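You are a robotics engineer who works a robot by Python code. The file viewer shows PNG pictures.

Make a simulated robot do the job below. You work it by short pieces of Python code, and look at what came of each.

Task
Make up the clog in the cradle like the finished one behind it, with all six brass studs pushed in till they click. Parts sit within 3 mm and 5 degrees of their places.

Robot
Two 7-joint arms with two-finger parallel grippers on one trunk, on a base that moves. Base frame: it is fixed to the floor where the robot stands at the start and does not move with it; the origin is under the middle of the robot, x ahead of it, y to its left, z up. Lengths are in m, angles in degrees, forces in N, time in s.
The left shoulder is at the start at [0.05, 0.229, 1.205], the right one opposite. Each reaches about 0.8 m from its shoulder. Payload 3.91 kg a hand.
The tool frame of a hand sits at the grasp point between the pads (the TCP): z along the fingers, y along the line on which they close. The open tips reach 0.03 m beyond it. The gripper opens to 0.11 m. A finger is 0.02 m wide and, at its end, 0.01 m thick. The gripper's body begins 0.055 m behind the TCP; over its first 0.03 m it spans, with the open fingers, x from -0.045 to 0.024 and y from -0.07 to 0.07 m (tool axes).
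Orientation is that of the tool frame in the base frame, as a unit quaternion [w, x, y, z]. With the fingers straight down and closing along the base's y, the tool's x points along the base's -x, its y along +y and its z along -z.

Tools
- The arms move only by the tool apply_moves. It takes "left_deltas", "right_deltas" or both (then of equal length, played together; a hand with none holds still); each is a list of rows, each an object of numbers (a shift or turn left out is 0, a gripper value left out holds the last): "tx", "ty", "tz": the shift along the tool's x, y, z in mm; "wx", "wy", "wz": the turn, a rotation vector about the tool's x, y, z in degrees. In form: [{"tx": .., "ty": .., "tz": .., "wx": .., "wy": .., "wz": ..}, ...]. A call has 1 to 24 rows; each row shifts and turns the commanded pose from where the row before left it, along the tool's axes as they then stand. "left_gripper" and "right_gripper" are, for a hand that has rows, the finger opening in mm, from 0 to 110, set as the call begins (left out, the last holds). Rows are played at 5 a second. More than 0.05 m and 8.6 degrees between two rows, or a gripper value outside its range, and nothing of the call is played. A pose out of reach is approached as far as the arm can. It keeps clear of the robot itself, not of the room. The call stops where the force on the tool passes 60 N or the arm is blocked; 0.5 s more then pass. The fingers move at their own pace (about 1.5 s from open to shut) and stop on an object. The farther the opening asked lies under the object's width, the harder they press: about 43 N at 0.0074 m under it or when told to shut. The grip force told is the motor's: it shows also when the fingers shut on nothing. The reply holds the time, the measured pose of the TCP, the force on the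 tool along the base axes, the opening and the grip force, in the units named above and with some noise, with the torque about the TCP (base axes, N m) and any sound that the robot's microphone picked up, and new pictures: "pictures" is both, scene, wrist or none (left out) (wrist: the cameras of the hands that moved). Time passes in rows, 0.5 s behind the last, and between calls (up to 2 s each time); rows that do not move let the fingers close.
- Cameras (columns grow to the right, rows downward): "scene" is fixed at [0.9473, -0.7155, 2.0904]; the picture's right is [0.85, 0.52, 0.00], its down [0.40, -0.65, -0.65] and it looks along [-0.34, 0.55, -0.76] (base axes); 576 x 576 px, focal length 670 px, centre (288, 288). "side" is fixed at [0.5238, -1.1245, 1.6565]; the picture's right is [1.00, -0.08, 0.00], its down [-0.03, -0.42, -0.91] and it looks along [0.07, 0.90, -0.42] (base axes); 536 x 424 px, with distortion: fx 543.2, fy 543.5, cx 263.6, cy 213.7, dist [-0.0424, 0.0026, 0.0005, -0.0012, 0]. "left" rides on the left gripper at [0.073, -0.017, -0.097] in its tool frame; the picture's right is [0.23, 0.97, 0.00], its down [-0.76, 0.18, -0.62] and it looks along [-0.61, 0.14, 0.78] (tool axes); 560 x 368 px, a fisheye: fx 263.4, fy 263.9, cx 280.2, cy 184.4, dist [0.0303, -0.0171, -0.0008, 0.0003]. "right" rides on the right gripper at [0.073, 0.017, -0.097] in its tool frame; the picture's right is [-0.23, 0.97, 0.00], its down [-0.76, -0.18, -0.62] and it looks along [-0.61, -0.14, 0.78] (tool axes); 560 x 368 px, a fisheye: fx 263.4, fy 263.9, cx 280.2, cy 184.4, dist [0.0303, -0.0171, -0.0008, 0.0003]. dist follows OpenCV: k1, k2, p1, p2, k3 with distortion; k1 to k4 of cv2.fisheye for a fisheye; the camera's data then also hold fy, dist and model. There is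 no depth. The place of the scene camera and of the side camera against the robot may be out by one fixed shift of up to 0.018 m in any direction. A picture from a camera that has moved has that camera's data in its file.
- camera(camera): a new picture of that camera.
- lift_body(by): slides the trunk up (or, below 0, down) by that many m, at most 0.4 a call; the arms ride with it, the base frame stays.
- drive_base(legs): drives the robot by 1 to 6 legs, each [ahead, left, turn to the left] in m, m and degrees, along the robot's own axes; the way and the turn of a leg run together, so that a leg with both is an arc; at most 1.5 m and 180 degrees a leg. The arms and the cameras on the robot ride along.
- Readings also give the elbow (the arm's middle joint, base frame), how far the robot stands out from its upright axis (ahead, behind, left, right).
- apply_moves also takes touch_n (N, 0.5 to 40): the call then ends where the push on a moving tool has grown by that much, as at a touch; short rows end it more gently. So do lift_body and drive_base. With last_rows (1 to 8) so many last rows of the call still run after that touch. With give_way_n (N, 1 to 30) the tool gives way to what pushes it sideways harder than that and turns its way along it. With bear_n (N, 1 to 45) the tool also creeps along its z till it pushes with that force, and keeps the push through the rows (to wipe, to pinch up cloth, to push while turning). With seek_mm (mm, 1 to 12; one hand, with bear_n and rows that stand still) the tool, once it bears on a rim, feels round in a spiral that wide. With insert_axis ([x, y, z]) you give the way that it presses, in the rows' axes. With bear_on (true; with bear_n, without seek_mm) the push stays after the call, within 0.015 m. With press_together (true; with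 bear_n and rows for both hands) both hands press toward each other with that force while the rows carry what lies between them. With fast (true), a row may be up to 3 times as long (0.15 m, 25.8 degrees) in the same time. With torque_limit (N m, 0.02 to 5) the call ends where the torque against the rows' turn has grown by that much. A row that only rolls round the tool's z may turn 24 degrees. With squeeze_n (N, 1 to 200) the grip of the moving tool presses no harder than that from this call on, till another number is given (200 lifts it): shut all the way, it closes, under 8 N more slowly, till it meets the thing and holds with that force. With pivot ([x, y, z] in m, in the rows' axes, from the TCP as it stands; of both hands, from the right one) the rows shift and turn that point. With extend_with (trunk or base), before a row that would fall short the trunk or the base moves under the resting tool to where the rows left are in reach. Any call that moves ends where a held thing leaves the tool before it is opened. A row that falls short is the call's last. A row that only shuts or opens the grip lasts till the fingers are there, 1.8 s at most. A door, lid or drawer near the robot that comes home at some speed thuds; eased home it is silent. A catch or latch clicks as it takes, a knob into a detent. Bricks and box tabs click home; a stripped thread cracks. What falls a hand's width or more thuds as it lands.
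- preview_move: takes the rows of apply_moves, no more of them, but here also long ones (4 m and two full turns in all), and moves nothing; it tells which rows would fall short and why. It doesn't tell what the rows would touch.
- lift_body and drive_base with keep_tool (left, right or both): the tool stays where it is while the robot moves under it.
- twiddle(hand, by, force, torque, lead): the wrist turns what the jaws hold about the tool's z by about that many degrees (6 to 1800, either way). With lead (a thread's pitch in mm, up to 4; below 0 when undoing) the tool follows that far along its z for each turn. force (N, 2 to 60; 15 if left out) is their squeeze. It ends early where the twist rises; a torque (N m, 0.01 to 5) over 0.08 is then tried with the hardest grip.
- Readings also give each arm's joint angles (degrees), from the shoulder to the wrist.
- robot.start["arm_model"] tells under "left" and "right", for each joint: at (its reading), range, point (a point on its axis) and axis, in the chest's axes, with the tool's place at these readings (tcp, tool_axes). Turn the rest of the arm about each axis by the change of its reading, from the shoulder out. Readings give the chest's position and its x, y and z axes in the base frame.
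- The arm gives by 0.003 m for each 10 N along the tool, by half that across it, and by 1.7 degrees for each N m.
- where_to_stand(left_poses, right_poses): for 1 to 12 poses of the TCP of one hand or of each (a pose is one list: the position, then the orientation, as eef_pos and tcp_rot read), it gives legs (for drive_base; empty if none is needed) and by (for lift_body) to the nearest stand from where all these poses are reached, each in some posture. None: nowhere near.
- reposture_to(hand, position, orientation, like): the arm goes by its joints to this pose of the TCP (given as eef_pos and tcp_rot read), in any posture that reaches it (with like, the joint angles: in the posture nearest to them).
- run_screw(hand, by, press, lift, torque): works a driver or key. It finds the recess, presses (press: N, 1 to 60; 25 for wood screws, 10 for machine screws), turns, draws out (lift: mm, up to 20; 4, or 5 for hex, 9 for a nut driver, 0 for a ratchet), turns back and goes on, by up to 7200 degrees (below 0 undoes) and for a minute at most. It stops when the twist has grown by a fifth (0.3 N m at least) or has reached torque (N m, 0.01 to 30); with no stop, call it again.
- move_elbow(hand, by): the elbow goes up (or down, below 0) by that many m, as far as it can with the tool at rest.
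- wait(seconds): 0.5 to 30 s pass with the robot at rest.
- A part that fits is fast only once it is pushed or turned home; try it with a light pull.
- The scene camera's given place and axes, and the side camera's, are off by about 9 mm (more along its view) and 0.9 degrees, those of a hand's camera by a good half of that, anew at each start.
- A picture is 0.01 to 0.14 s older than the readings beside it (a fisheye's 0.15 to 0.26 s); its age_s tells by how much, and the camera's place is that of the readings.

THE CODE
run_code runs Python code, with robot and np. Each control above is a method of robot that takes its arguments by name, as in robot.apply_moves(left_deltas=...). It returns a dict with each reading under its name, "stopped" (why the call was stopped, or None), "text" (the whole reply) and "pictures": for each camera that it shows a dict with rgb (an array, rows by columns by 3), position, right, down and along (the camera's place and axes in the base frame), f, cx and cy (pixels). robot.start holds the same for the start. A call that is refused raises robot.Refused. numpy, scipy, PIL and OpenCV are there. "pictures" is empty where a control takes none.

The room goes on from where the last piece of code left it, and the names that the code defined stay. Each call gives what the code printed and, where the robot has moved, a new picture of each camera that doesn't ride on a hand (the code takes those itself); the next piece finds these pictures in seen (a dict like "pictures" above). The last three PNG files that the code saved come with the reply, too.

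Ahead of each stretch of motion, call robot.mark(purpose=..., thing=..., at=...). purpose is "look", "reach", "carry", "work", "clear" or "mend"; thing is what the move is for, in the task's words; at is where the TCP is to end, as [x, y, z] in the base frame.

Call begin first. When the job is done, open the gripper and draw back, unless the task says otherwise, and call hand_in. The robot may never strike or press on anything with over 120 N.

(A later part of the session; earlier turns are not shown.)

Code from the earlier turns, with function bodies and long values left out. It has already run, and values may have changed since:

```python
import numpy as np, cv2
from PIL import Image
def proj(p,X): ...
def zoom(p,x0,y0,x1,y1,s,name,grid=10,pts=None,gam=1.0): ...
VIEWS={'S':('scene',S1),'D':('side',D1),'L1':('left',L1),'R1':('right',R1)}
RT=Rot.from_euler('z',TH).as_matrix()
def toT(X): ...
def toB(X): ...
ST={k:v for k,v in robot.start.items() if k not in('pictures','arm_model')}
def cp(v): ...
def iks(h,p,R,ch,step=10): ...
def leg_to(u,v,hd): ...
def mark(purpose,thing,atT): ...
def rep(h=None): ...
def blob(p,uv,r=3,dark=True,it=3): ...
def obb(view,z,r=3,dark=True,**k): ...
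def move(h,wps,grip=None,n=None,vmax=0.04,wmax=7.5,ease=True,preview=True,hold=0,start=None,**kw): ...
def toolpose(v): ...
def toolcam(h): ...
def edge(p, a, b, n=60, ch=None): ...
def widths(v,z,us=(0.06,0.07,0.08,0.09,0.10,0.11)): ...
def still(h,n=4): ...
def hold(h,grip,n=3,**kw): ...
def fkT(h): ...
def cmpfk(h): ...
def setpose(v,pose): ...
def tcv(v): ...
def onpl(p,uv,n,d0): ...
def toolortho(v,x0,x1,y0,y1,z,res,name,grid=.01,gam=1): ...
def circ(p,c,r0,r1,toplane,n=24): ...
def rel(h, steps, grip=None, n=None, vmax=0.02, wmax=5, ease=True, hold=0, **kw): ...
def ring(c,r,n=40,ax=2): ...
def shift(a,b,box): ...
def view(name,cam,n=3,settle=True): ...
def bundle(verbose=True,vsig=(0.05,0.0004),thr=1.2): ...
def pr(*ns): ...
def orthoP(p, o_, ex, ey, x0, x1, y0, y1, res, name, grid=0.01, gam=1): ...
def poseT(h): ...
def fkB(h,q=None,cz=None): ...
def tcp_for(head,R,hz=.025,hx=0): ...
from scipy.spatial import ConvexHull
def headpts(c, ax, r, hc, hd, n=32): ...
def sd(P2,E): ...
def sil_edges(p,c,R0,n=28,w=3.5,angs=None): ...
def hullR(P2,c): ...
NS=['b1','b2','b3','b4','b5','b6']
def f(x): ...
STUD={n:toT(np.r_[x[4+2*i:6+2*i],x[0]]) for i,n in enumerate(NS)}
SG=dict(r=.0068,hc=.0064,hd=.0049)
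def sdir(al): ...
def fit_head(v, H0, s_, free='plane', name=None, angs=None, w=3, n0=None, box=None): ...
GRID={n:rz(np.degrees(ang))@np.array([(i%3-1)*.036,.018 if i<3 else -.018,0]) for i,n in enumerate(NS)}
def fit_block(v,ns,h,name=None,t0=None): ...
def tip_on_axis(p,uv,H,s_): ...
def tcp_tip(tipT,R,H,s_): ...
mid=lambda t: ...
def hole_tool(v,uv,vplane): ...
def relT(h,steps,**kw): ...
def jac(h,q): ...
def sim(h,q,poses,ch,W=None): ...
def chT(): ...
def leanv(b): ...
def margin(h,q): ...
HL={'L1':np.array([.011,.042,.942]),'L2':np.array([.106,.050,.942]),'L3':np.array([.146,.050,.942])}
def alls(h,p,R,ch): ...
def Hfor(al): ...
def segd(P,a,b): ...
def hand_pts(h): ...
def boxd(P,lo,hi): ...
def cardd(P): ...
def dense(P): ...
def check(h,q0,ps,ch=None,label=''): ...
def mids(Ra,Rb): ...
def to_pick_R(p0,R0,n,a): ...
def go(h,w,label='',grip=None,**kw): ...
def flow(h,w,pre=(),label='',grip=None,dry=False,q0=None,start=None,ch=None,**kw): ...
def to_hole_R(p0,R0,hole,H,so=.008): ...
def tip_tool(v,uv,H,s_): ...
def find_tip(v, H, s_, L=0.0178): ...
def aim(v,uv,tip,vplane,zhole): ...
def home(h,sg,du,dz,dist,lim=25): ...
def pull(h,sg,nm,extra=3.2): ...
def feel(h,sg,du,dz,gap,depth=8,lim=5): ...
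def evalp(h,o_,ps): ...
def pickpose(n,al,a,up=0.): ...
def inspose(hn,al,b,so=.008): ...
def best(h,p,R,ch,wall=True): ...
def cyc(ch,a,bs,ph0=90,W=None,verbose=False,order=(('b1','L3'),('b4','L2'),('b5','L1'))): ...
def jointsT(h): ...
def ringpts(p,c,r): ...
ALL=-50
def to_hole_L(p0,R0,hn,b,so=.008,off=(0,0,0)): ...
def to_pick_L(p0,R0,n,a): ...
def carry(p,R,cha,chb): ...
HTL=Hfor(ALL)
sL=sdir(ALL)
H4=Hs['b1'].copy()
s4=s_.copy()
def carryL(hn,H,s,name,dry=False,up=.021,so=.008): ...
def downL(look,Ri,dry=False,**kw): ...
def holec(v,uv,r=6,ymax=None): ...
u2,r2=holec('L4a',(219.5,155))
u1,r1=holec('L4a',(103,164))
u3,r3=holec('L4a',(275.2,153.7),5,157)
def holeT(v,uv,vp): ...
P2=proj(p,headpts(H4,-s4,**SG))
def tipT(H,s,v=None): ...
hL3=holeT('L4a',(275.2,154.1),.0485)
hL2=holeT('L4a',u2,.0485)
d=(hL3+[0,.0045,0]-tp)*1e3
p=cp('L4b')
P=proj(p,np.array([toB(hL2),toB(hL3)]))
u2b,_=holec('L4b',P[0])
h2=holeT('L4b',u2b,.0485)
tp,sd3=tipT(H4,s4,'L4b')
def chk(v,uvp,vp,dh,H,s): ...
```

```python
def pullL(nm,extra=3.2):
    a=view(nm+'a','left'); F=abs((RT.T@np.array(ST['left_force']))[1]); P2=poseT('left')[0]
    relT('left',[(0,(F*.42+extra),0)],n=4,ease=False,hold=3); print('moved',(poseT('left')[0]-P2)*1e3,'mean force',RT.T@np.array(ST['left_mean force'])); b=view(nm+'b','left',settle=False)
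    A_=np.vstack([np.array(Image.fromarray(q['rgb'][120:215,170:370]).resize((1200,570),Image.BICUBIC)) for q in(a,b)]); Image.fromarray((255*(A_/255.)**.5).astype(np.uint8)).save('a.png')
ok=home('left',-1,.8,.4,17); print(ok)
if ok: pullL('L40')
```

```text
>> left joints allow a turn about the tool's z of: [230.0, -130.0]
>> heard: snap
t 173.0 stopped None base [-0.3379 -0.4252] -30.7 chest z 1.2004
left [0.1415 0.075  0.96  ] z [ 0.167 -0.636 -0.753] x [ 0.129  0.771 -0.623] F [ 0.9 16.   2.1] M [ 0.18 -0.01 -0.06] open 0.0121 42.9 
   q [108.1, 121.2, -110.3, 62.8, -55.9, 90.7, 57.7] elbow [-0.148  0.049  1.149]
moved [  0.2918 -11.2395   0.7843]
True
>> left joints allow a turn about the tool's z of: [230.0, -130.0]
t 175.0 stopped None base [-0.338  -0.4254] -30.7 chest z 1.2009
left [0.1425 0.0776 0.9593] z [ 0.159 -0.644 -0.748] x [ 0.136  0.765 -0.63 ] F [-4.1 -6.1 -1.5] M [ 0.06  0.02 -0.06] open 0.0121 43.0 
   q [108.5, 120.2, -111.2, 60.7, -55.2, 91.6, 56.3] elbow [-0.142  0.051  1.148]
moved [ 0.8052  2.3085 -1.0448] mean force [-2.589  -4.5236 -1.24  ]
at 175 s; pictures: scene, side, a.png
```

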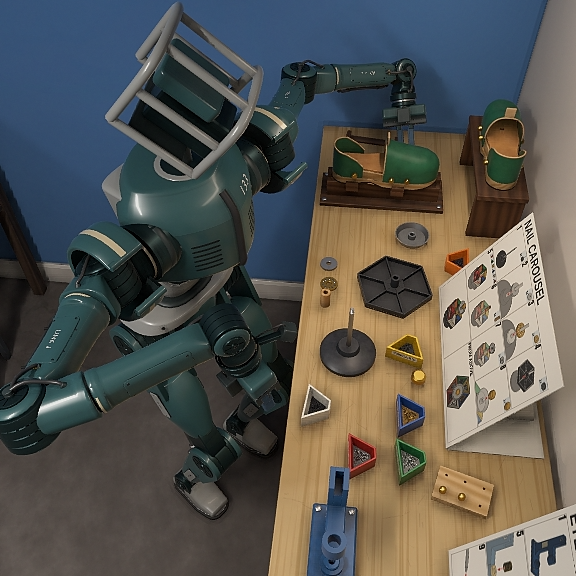

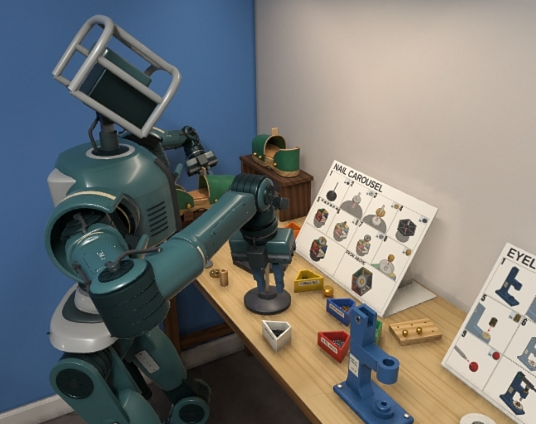

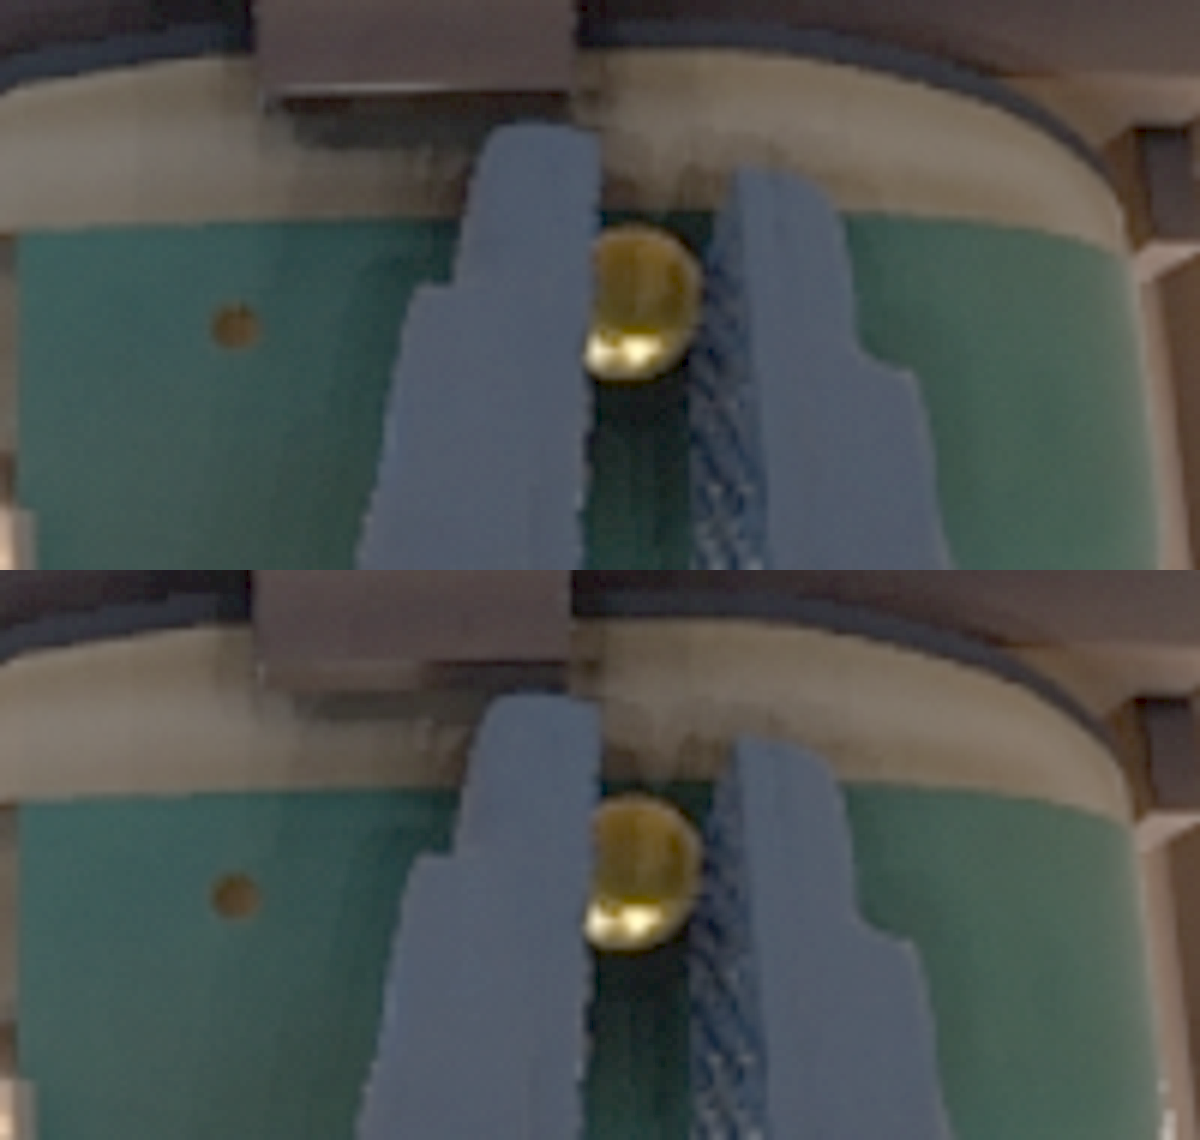

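```python
STUD0={k:v.copy() for k,v in STUD.items()}
c0=np.array([.2543,-.8246,.8708]); STUD={n:c0+GRID[n] for n in NS}
HL['L2']=np.array([.1054,.050,.9436]); HL['L1']=np.array([.012,.042,.944])
def backL(n,name_prev,name,a=-46,dry=False):
    p0,R0=poseT('left'); hov,Rk=pickpose(n,ALL,a,.021); m_=mids(R0,Rk); up=-(R0@np.array([.643,0,.766])); 
    mid=np.array([p0[0]*.5+.095,-.02,1.10])
    pre=[(p0+[0,.006,0]+up*.002,R0),(p0+[0,.014,0]+up*.012,R0)]
    w1=[(p0+[0,.018,0]+up*.055,R0),(np.array([p0[0]*.8+mid[0]*.2,p0[1]-.012,1.075]),m_(.04)),(mid,m_(.13))]
    w2=[(np.array([.21,-.22,1.10]),m_(.35)),(np.array([.215,-.50,1.08]),m_(.67)),(hov+[-.015,.035,.075],m_(.95)),(hov,Rk)]
    if dry:
        q=flow('left',w1,pre=pre,label='up',dry=True); flow('left',w2,label='swing',dry=True,q0=q,start=(mid,m_(.13))); return
    mark('clear',name_prev,mid); hold('left',26,1); flow('left',w1,pre=pre,label='up')
    mark('reach',name,hov-[0,0,.021]); flow('left',w2,label='swing')
backL('b4','brass stud 4','brass stud 5',dry=True)
```

```text
up step 41 mm 5.3 deg 9 rows; end q [100 122 -84  89 -59  93  71] elbow [-0.16  0.05  1.18] err 0.1 maxdq 8 {'rod-arm': 329, 'rod-hand': 503, 'card': 304, 'wall': 36, 'bins': 166, 'clog': 6, 'press': 839, 'model': 83, 'limit': 14}
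swing step 45 mm 6.5 deg 23 rows; end q [  81   -2 -108   55 -139   41   74] elbow [ 0.07 -0.43  1.14] err 0.0 maxdq 8 {'rod-arm': 66, 'rod-hand': 137, 'card': 64, 'wall': 172, 'bins': 28, 'clog': 39, 'press': 87, 'model': 55, 'limit': 20}
at 175 s; pictures: none, as the robot has not moved
```

```python
backL('b4','brass stud 4','brass stud 5')
view('L5h','left'); Hs,s_=fit_block('L5h',['b4','b5'],'left','a.png'); print((Hs['b4']-HTL)*1e3,s_,poseT('left')[1]@(Hs['b4']-HTL)*1e3)
Image.fromarray(VIEWS['L5h'][1]['rgb']).resize((1120,736),Image.BICUBIC).save('b.png')
```

```text
>> left joints allow a turn about the tool's z of: [230.0, -130.0]
t 176.0 stopped None base [-0.338  -0.4253] -30.7 chest z 1.2009
left [0.1422 0.0772 0.9597] z [ 0.161 -0.643 -0.748] x [ 0.135  0.766 -0.629] F [-1.   0.5 -0.1] M [-0.03 -0.03 -0.04] open 0.0259 0.1 
   q [108.3, 120.4, -111.0, 61.1, -55.2, 91.4, 56.5] elbow [-0.146  0.05   1.15 ]
up step 41 mm 5.3 deg 9 rows; end q [100 122 -84  89 -59  93  70] elbow [-0.16  0.05  1.18] err 0.1 maxdq 8 {'rod-arm': 329, 'rod-hand': 503, 'card': 304, 'wall': 36, 'bins': 166, 'clog': 6, 'press': 839, 'model': 83, 'limit': 14}
>> left joints allow a turn about the tool's z of: [250.0, -180.0]
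t 178.3 stopped None base [-0.338  -0.4253] -30.7 chest z 1.1948
left [ 0.1648 -0.0182  1.0976] z [ 0.193 -0.594 -0.781] x [ 0.415  0.771 -0.483] F [-0.2  0.3 -0.4] M [ 0.   -0.01  0.01] open 0.0259 0.0 
   q [97.7, 122.4, -82.8, 88.5, -57.3, 92.0, 70.1] elbow [-0.161  0.054  1.175]
swing step 46 mm 6.5 deg 23 rows; end q [  80   -1 -106   56 -140   42   72] elbow [ 0.07 -0.43  1.14] err 0.0 maxdq 8 {'rod-arm': 62, 'rod-hand': 137, 'card': 64, 'wall': 171, 'bins': 28, 'clog': 38, 'press': 87, 'model': 55, 'limit': 20}
>> left joints allow a turn about the tool's z of: [270.0, -120.0]
t 183.4 stopped None base [-0.338  -0.4253] -30.7 chest z 1.2043
left [ 0.204  -0.82    0.9232] z [ 0.533 -0.552 -0.641] x [ 0.44  -0.466  0.768] F [ 0.8 -0.2  1.3] M [0.02 0.02 0.02] open 0.0259 0.0 
   q [79.9, -1.2, -106.9, 54.8, -139.9, 41.4, 72.6] elbow [ 0.073 -0.432  1.14 ]
L5h block in table frame [ 253.8201 -824.523   871.9127] edge bias -0.27 res 0.15
[-18.8189   0.9338  14.4197] [-0.7674  0.0024  0.6411] [ -1.3241   0.1162 -23.6894]
at 184 s; pictures: scene, side, a.png, b.png
```

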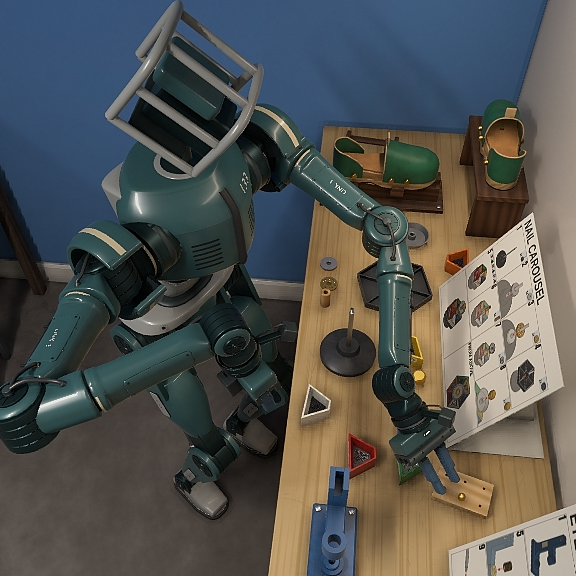

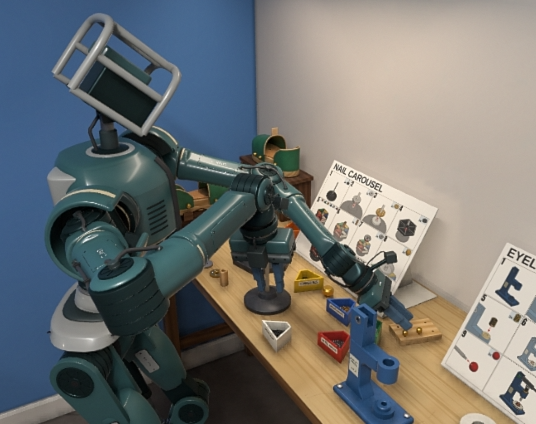

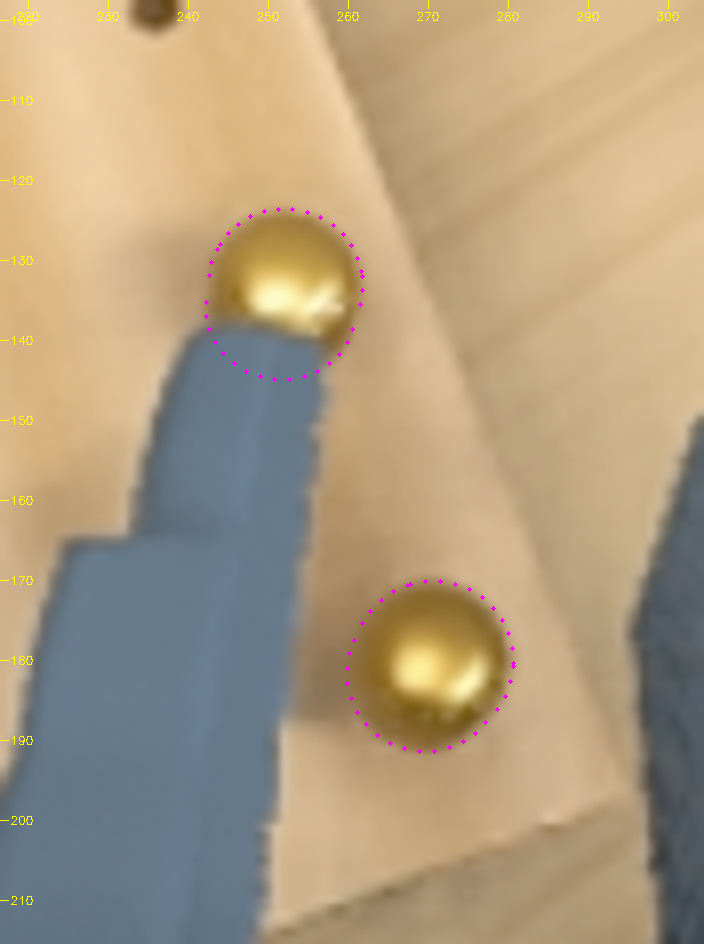

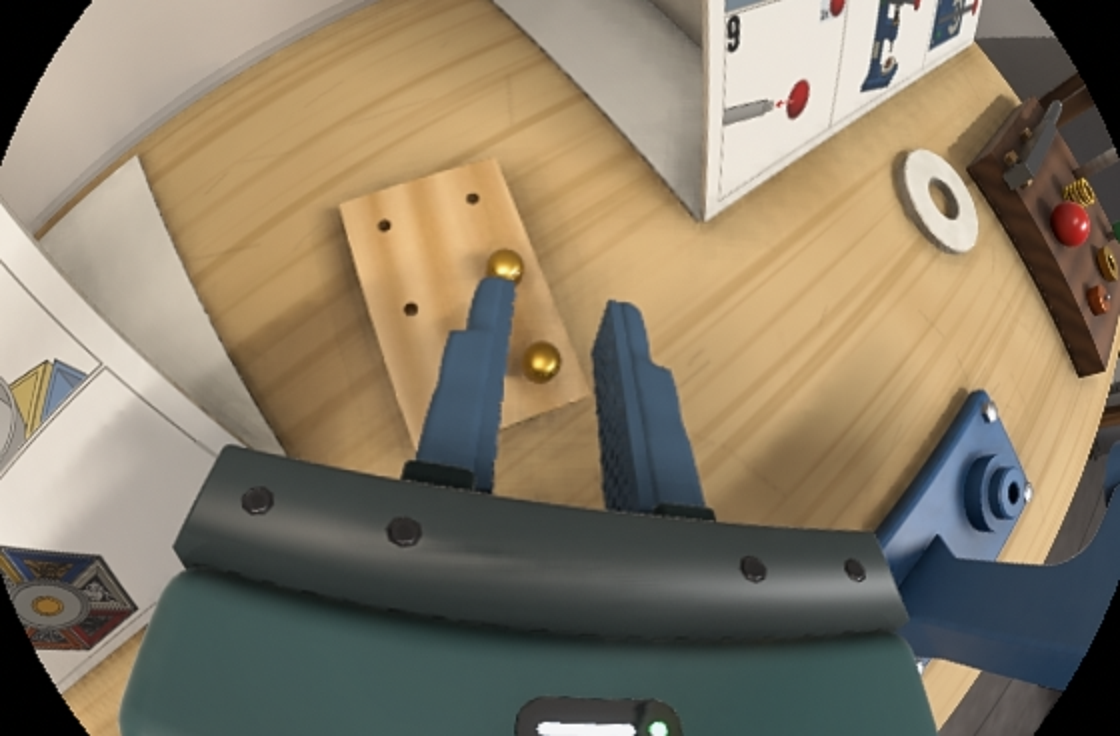

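```python
d=(Hs['b4']-HTL)*1e3+.6*sL
rel('left',[tuple(d)],n=4,touch_n=6)
view('L5g','left'); Hs,s_=fit_block('L5g',['b4','b5'],'left','a.png'); print((Hs['b4']-HTL)*1e3,s_,poseT('left')[1]@(Hs['b4']-HTL)*1e3)
```

```text
>> left joints allow a turn about the tool's z of: [270.0, -120.0]
t 185.3 stopped None base [-0.338  -0.4253] -30.7 chest z 1.2042
left [ 0.2021 -0.82    0.8983] z [ 0.532 -0.553 -0.641] x [ 0.442 -0.465  0.767] F [-0.4  0.4  0.5] M [-0.04 -0.   -0.01] open 0.0259 0.1 
   q [76.9, -2.5, -107.3, 51.6, -142.4, 39.4, 73.7] elbow [ 0.066 -0.438  1.128]
L5g block in table frame [ 254.6599 -824.362   870.759 ] edge bias -0.17 res 0.19
[ 0.3287 -0.8974  0.9998] [-0.7669  0.0035  0.6418] [ 1.3254 -0.0832 -0.3865]
at 186 s; pictures: scene, side, a.png
```

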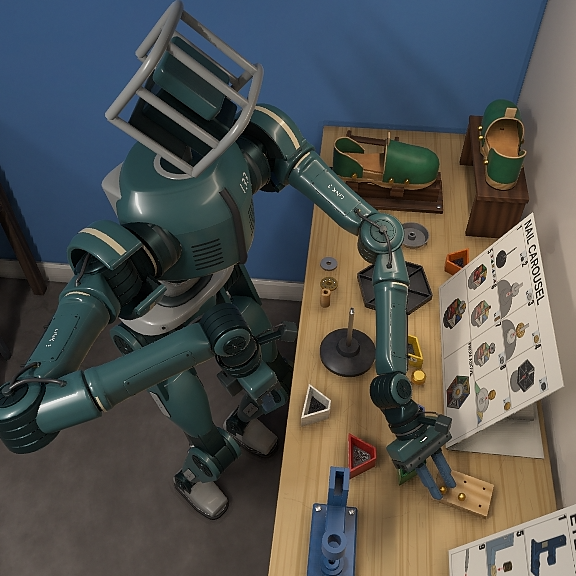

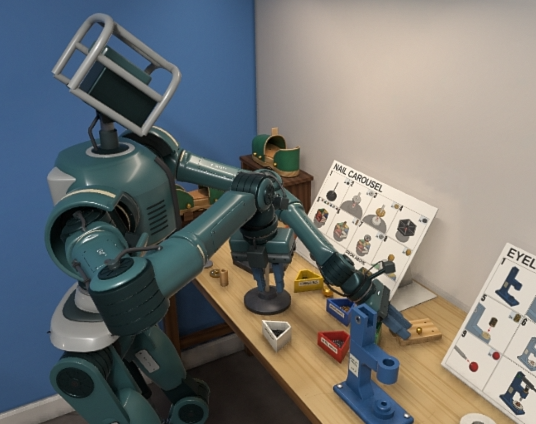

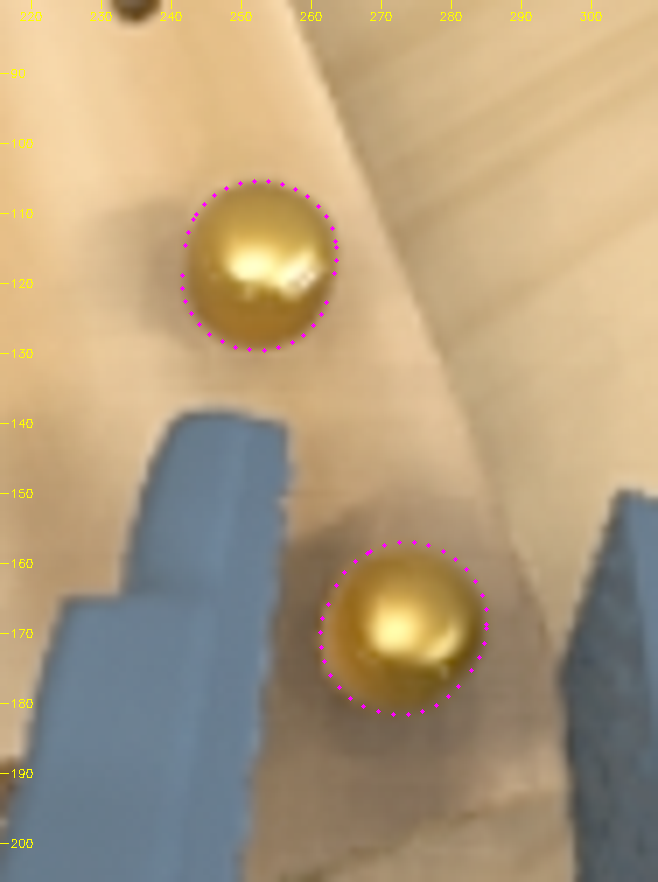

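```python
relT('left',[(1.1,-.1,-.1)],n=1,ease=False)
view('L5g2','left'); Hs,s_=fit_block('L5g2',['b4','b5'],'left'); print((Hs['b4']-HTL)*1e3,poseT('left')[1]@(Hs['b4']-HTL)*1e3)
hold('left',0,1)
view('L5c','left'); p=tcv('L5c'); P2=proj(p,headpts(Hs['b4'],-s_,**SG)); zoom(p,225,95,335,215,8,'a.png',pts=P2[ConvexHull(P2).vertices],gam=.7)
```

```text
>> left joints allow a turn about the tool's z of: [270.0, -120.0]
t 186.2 stopped None base [-0.338  -0.4253] -30.7 chest z 1.2042
left [ 0.2035 -0.8195  0.8983] z [ 0.533 -0.551 -0.642] x [ 0.442 -0.465  0.767] F [ 0.6 -0.2 -0.7] M [-0.   -0.01 -0.01] open 0.0259 0.0 
   q [76.9, -2.5, -107.3, 51.4, -142.3, 39.4, 73.5] elbow [ 0.068 -0.436  1.127]
L5g2 block in table frame [ 254.6538 -824.4293  870.3663] edge bias -0.02 res 0.17
[-0.4145  0.2503  0.8104] [ 0.0687 -0.4272 -0.8391]
>> left joints allow a turn about the tool's z of: [270.0, -120.0]
t 187.5 stopped None base [-0.338  -0.4253] -30.7 chest z 1.2042
left [ 0.2035 -0.8195  0.8983] z [ 0.533 -0.551 -0.642] x [ 0.442 -0.465  0.767] F [0.4 0.6 0.9] M [ 0.04  0.01 -0.01] open 0.0119 42.9 
   q [76.9, -2.5, -107.3, 51.4, -142.3, 39.4, 73.5] elbow [ 0.065 -0.436  1.127]
at 188 s; pictures: scene, side, a.png
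```

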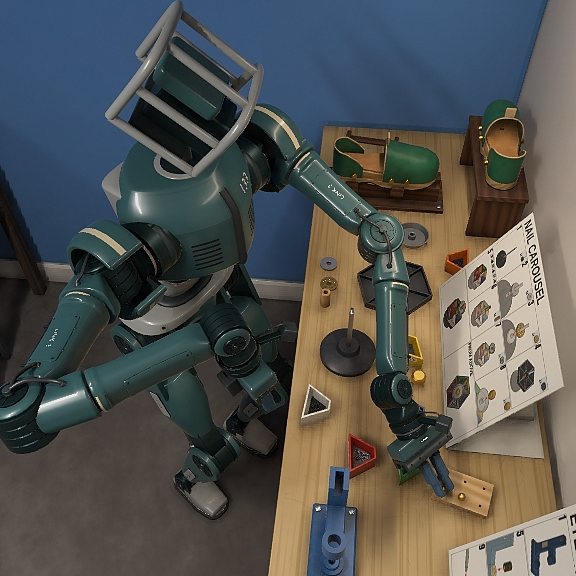

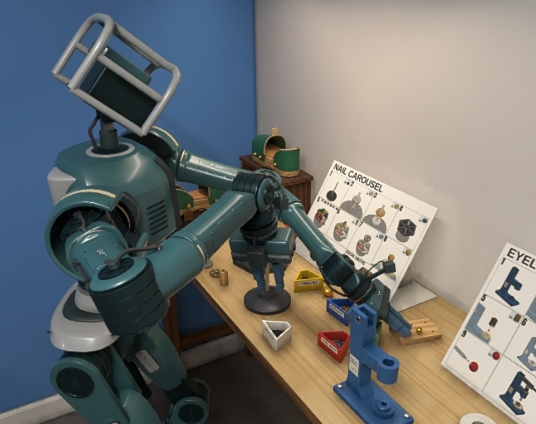

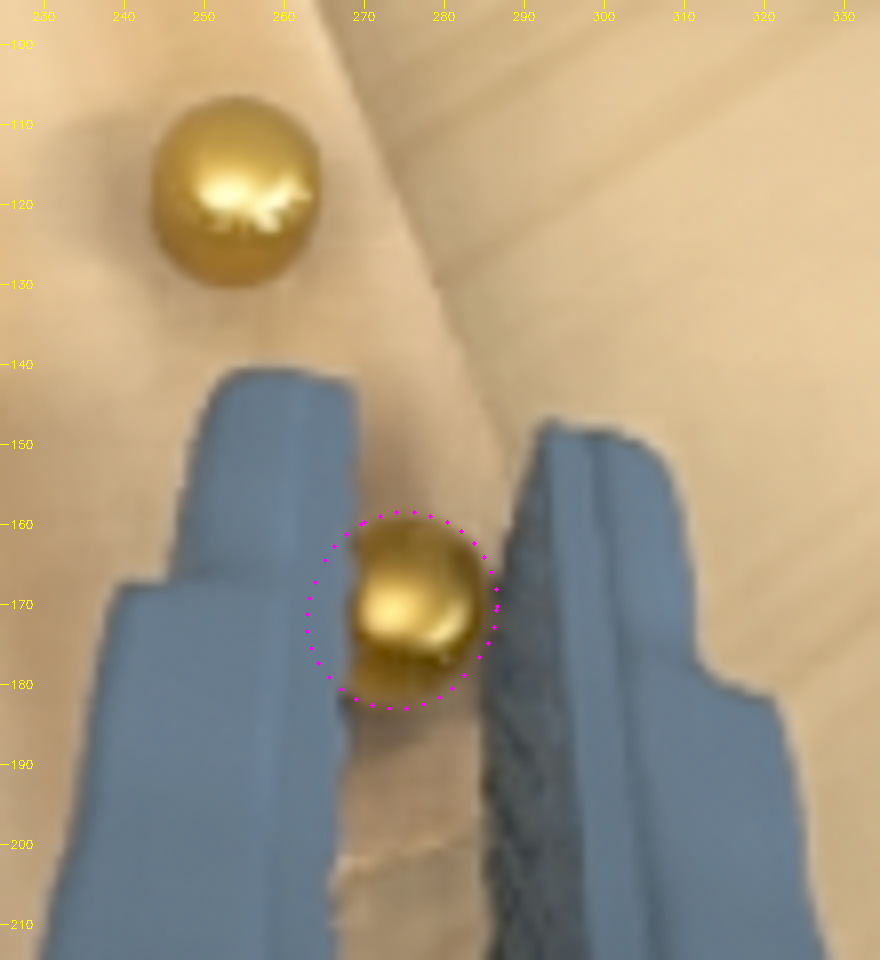

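```python
H5=Hs['b4'].copy(); H5[1]=0; H5-=.0003*s_; s5=s_.copy(); s5[1]=0
pre,look,Ri,q,st=carryL('L2',H5,s5,'brass stud 5',dry=True,up=.023); downL(look,Ri,dry=True,q0=q,start=st)
pre,look,Ri,q,st=carryL('L2',H5,s5,'brass stud 5',up=.023)
assert ST['stopped'] is None and ST['left_opening']>.011
downL(look,Ri)
view('L5a','left'); p=cp('L5a'); P=proj(p,np.array([toB(HL[k]) for k in HL])); print(P)
P2=proj(tcv('L5a'),headpts(H5,-s5,**SG)); zoom(p,215,110,365,205,8,'a.png',pts=np.vstack([P,P2[ConvexHull(P2).vertices]]),gam=.5); Image.fromarray(VIEWS['L5a'][1]['rgb']).resize((1120,736),Image.BICUBIC).save('b.png')
```

```text
swing step 49 mm 7.2 deg 24 rows; end q [ 96 123 -83  90 -57  95  73] elbow [-0.17  0.06  1.19] err 0.0 maxdq 9 {'rod-arm': 54, 'rod-hand': 140, 'card': 56, 'wall': 159, 'bins': 18, 'clog': 35, 'press': 87, 'model': 50, 'limit': 20}
down step 41 mm 5.1 deg 7 rows; end q [ 101  122 -105   59  -56  100   57] elbow [-0.16  0.05  1.17] err 0.0 maxdq 7 {'rod-arm': 331, 'rod-hand': 512, 'card': 330, 'wall': 29, 'bins': 192, 'clog': 11, 'press': 852, 'model': 104, 'limit': 10}
swing step 49 mm 7.2 deg 24 rows; end q [ 96 123 -83  90 -57  95  73] elbow [-0.17  0.06  1.19] err 0.0 maxdq 9 {'rod-arm': 54, 'rod-hand': 140, 'card': 56, 'wall': 159, 'bins': 18, 'clog': 35, 'press': 87, 'model': 50, 'limit': 20}
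>> left joints allow a turn about the tool's z of: [250.0, -180.0]
t 193.2 stopped None base [-0.338  -0.4253] -30.7 chest z 1.1999
left [ 0.1467 -0.0178  1.0971] z [ 0.107 -0.583 -0.805] x [ 0.359  0.778 -0.516] F [ 0.4 -0.5 -0.7] M [-0.01 -0.03 -0.04] open 0.0119 43.2 
   q [94.8, 123.0, -82.2, 89.2, -56.6, 95.4, 73.0] elbow [-0.164  0.055  1.19 ]
down step 41 mm 5.2 deg 7 rows; end q [ 100  122 -105   59  -55  100   57] elbow [-0.16  0.05  1.17] err 0.0 maxdq 7 {'rod-arm': 329, 'rod-hand': 514, 'card': 331, 'wall': 29, 'bins': 192, 'clog': 9, 'press': 854, 'model': 104, 'limit': 10}
>> left joints allow a turn about the tool's z of: [230.0, -140.0]
t 195.2 stopped None base [-0.338  -0.4253] -30.7 chest z 1.1996
left [0.0982 0.1013 0.9811] z [ 0.063 -0.642 -0.764] x [ 0.054  0.766 -0.64 ] F [ 0.1 -0.6 -0.2] M [-0.02  0.02  0.01] open 0.0119 43.0 
   q [96.6, 121.5, -105.2, 59.5, -52.0, 98.0, 56.7] elbow [-0.155  0.053  1.179]
[[154.8073 145.4327]
 [278.2302 152.9527]
 [330.8323 157.0997]]
at 196 s; pictures: scene, side, a.png, b.png
```

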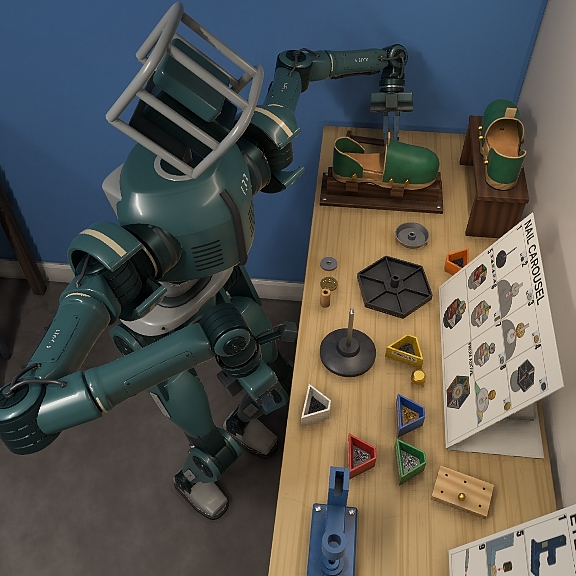

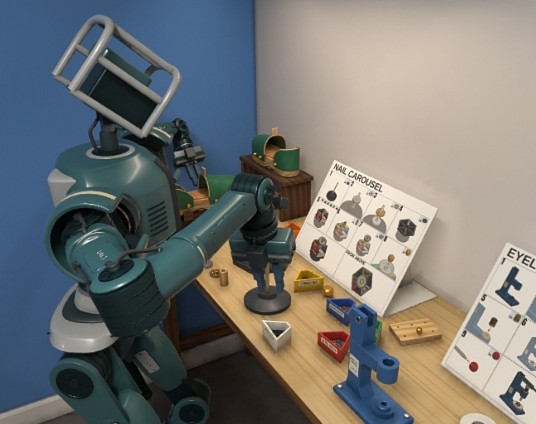

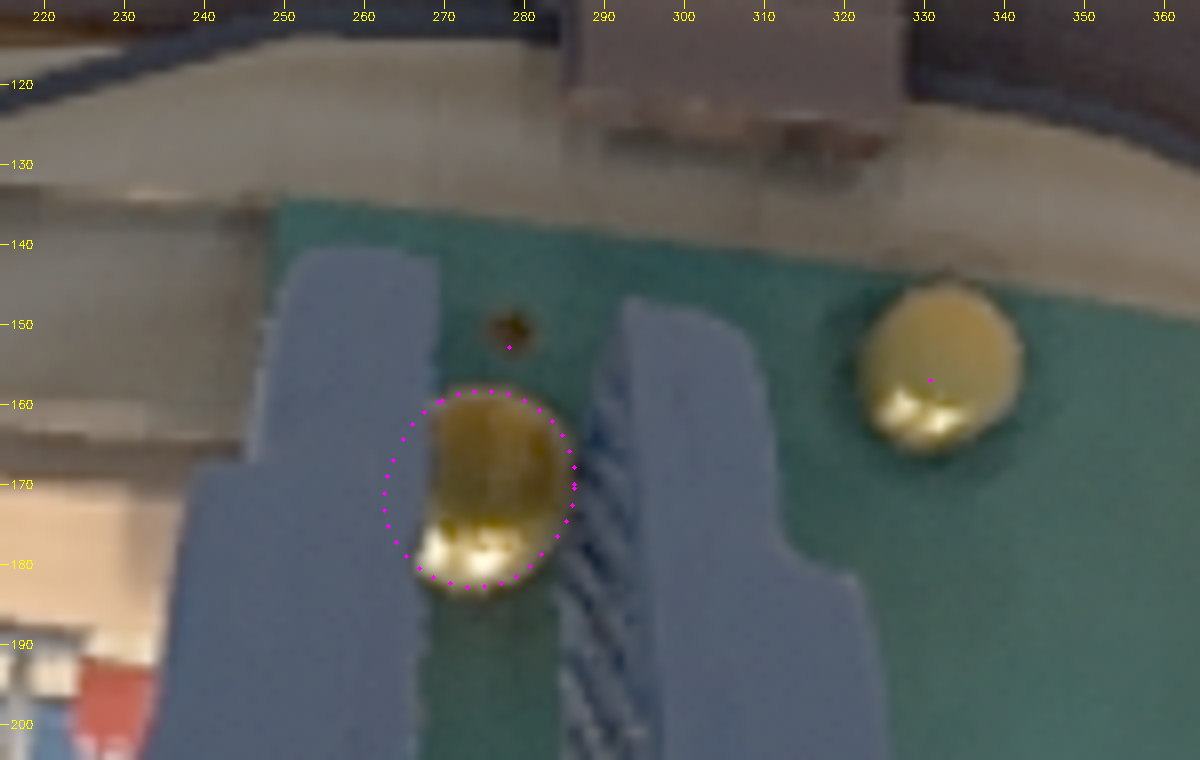

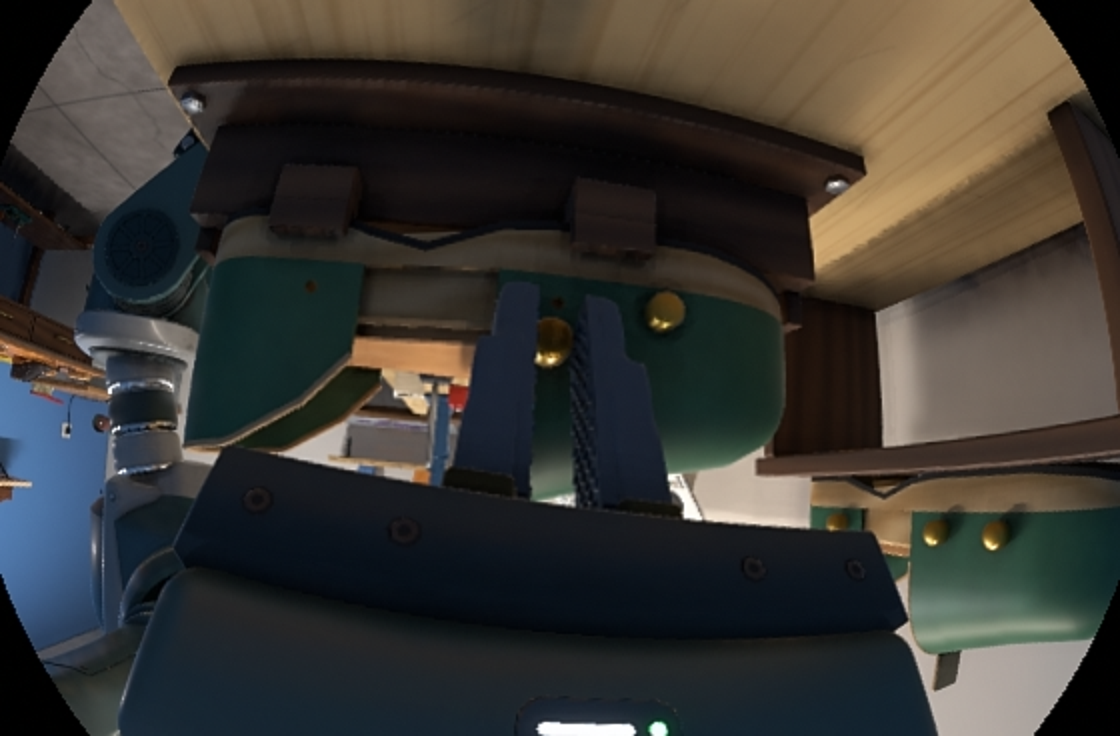

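```python
u2,r2=holec('L5a',(278.3,151)); u1,r1=holec('L5a',(155.3,143.3)); print(u2,r2,u1,r1)
VP=.0497; hL2=holeT('L5a',u2,VP); hL1=holeT('L5a',u1,.042); tp,sd3=tipT(H5,s5,'L5a'); print(hL2,hL1,tp,sd3)
d=(hL2+[0,.004,0]-tp)*1e3; print(d)
relT('left',[(d[0]*.7,d[1]*.2,d[2]*.7),tuple(d)],n=4)
def chk(v,lm,dh,H,s,box=(135,135,365,205),sc=5):
    view(v,'left'); p=cp(v); P=proj(p,toB(lm)); ub,_=holec(v,P); h2=holeT(v,ub,lm[1]); tp,sd3=tipT(H,s,v); o=(h2+dh-tp)*1e3; print('landmark',h2*1e3,'offset hole-tip',o,sd3)
    P2=proj(tcv(v),headpts(H,-s,**SG)); zoom(p,*box,sc,'a.png',pts=np.vstack([ub,P2[ConvexHull(P2).vertices]]),gam=.5); return o
o=chk('L5b',hL1,hL2-hL1,H5,s5)
```

```text
[278.2538 151.2971] 3.2320363483284416 [155.144  142.9183] 3.035056479298573
[0.1054 0.0497 0.9422] [0.0119 0.042  0.942 ] [0.0995 0.0566 0.9643] [-0.0005 -1.      0.0005]
[  5.8619  -2.9149 -22.1114]
>> left joints allow a turn about the tool's z of: [230.0, -130.0]
t 196.9 stopped None base [-0.338  -0.4253] -30.7 chest z 1.1996
left [0.1043 0.0982 0.9602] z [ 0.063 -0.642 -0.764] x [ 0.053  0.767 -0.64 ] F [ 1.1  0.9 -1. ] M [ 0.01 -0.    0.02] open 0.0119 42.6 
   q [98.8, 120.1, -110.1, 58.1, -51.2, 95.5, 55.1] elbow [-0.148  0.051  1.172]
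landmark [ 12.0525  42.     942.0988] offset hole-tip [-0.7105 -2.8782 -1.2168] [-0.0021 -1.     -0.    ]
at 197 s; pictures: scene, side, a.png
```

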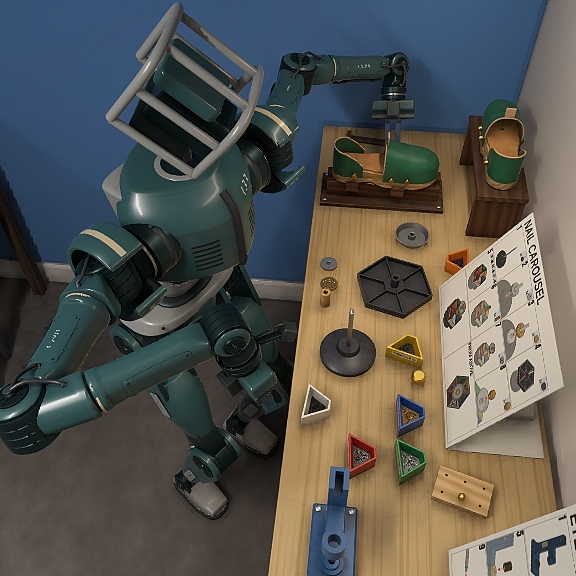

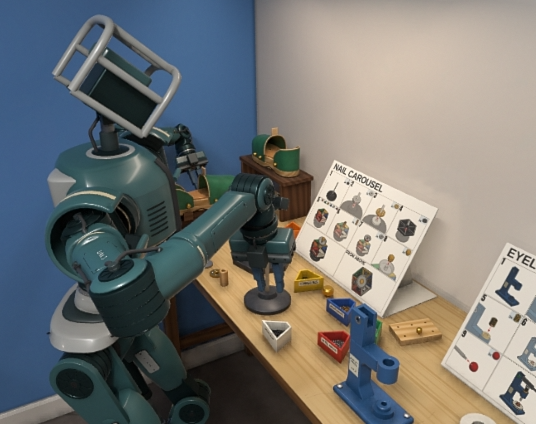

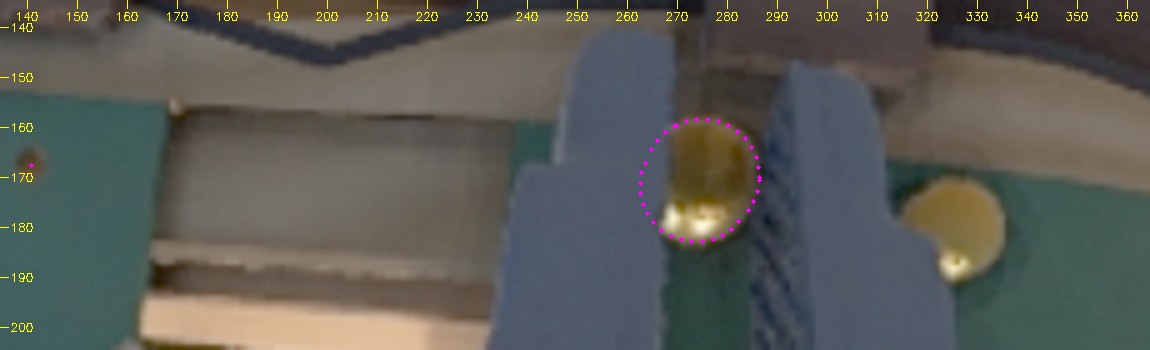

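```python
mark('work','brass stud 5',poseT('left')[0]+[0,-.0205,-.001])
print(feel('left',-1,-.5,-1.0,3,depth=7))
o=chk('L5d',hL1,hL2-hL1,H5,s5)
```

```text
>> left joints allow a turn about the tool's z of: [230.0, -130.0]
t 199.6 stopped None base [-0.338  -0.4253] -30.7 chest z 1.1996
left [0.1033 0.0895 0.9595] z [ 0.063 -0.642 -0.764] x [ 0.054  0.767 -0.64 ] F [-0.2 -0.1  0.2] M [-0.01 -0.02  0.02] open 0.0119 43.2 
   q [98.2, 121.3, -109.7, 61.4, -51.1, 94.1, 56.6] elbow [-0.154  0.056  1.171]
moved [-1.6495 -8.2773 -0.7962]
None
landmark [ 11.7154  42.     942.1081] offset hole-tip [ 0.5405  5.4088 -0.4422] [-0.0008 -1.      0.0007]
at 200 s; pictures: scene, side, a.png
```

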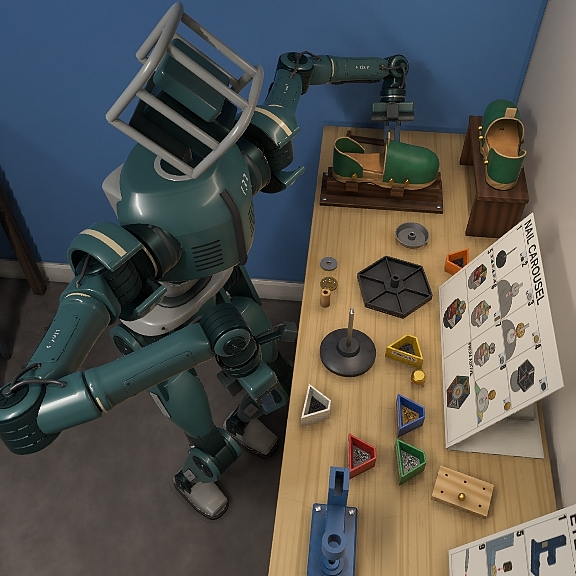

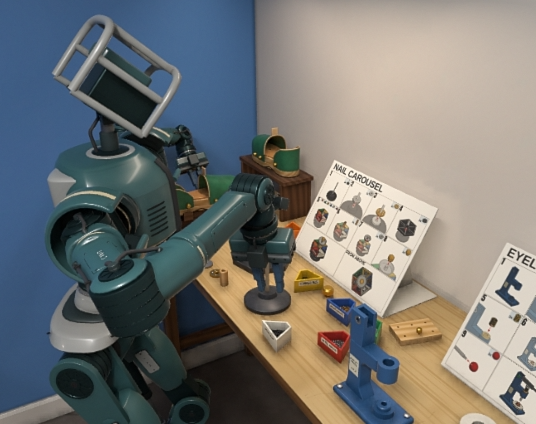

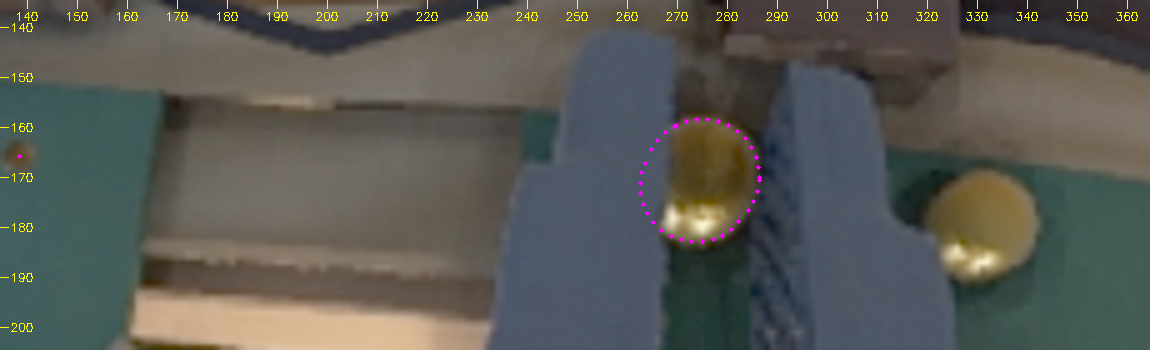

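```python
ok=home('left',-1,.7,-.2,18.5); print(ok)
if ok: pullL('L50',extra=2.8)
```

```text
>> left joints allow a turn about the tool's z of: [240.0, -140.0]
>> heard: snap
t 202.4 stopped None base [-0.3379 -0.4252] -30.7 chest z 1.2017
left [0.104  0.0748 0.9599] z [ 0.067 -0.634 -0.77 ] x [ 0.052  0.773 -0.632] F [ 0.5 12.4 -0.2] M [ 0.18 -0.05 -0.08] open 0.0119 43.1 
   q [99.0, 123.3, -109.0, 66.8, -52.9, 92.0, 60.0] elbow [-0.167  0.055  1.171]
moved [  0.6853 -14.6168   0.4157]
True
>> left joints allow a turn about the tool's z of: [230.0, -140.0]
t 204.4 stopped None base [-0.338  -0.4253] -30.7 chest z 1.2012
left [0.1043 0.0772 0.9582] z [ 0.06  -0.643 -0.763] x [ 0.058  0.766 -0.64 ] F [-0.6 -3.2 -0.8] M [ 0.01 -0.   -0.04] open 0.0119 43.5 
   q [99.4, 122.5, -109.8, 65.0, -52.3, 92.9, 58.7] elbow [-0.161  0.057  1.169]
moved [ 0.2396  2.6384 -2.1945] mean force [-2.3255 -3.2701 -0.53  ]
at 204 s; pictures: scene, side, a.png
```

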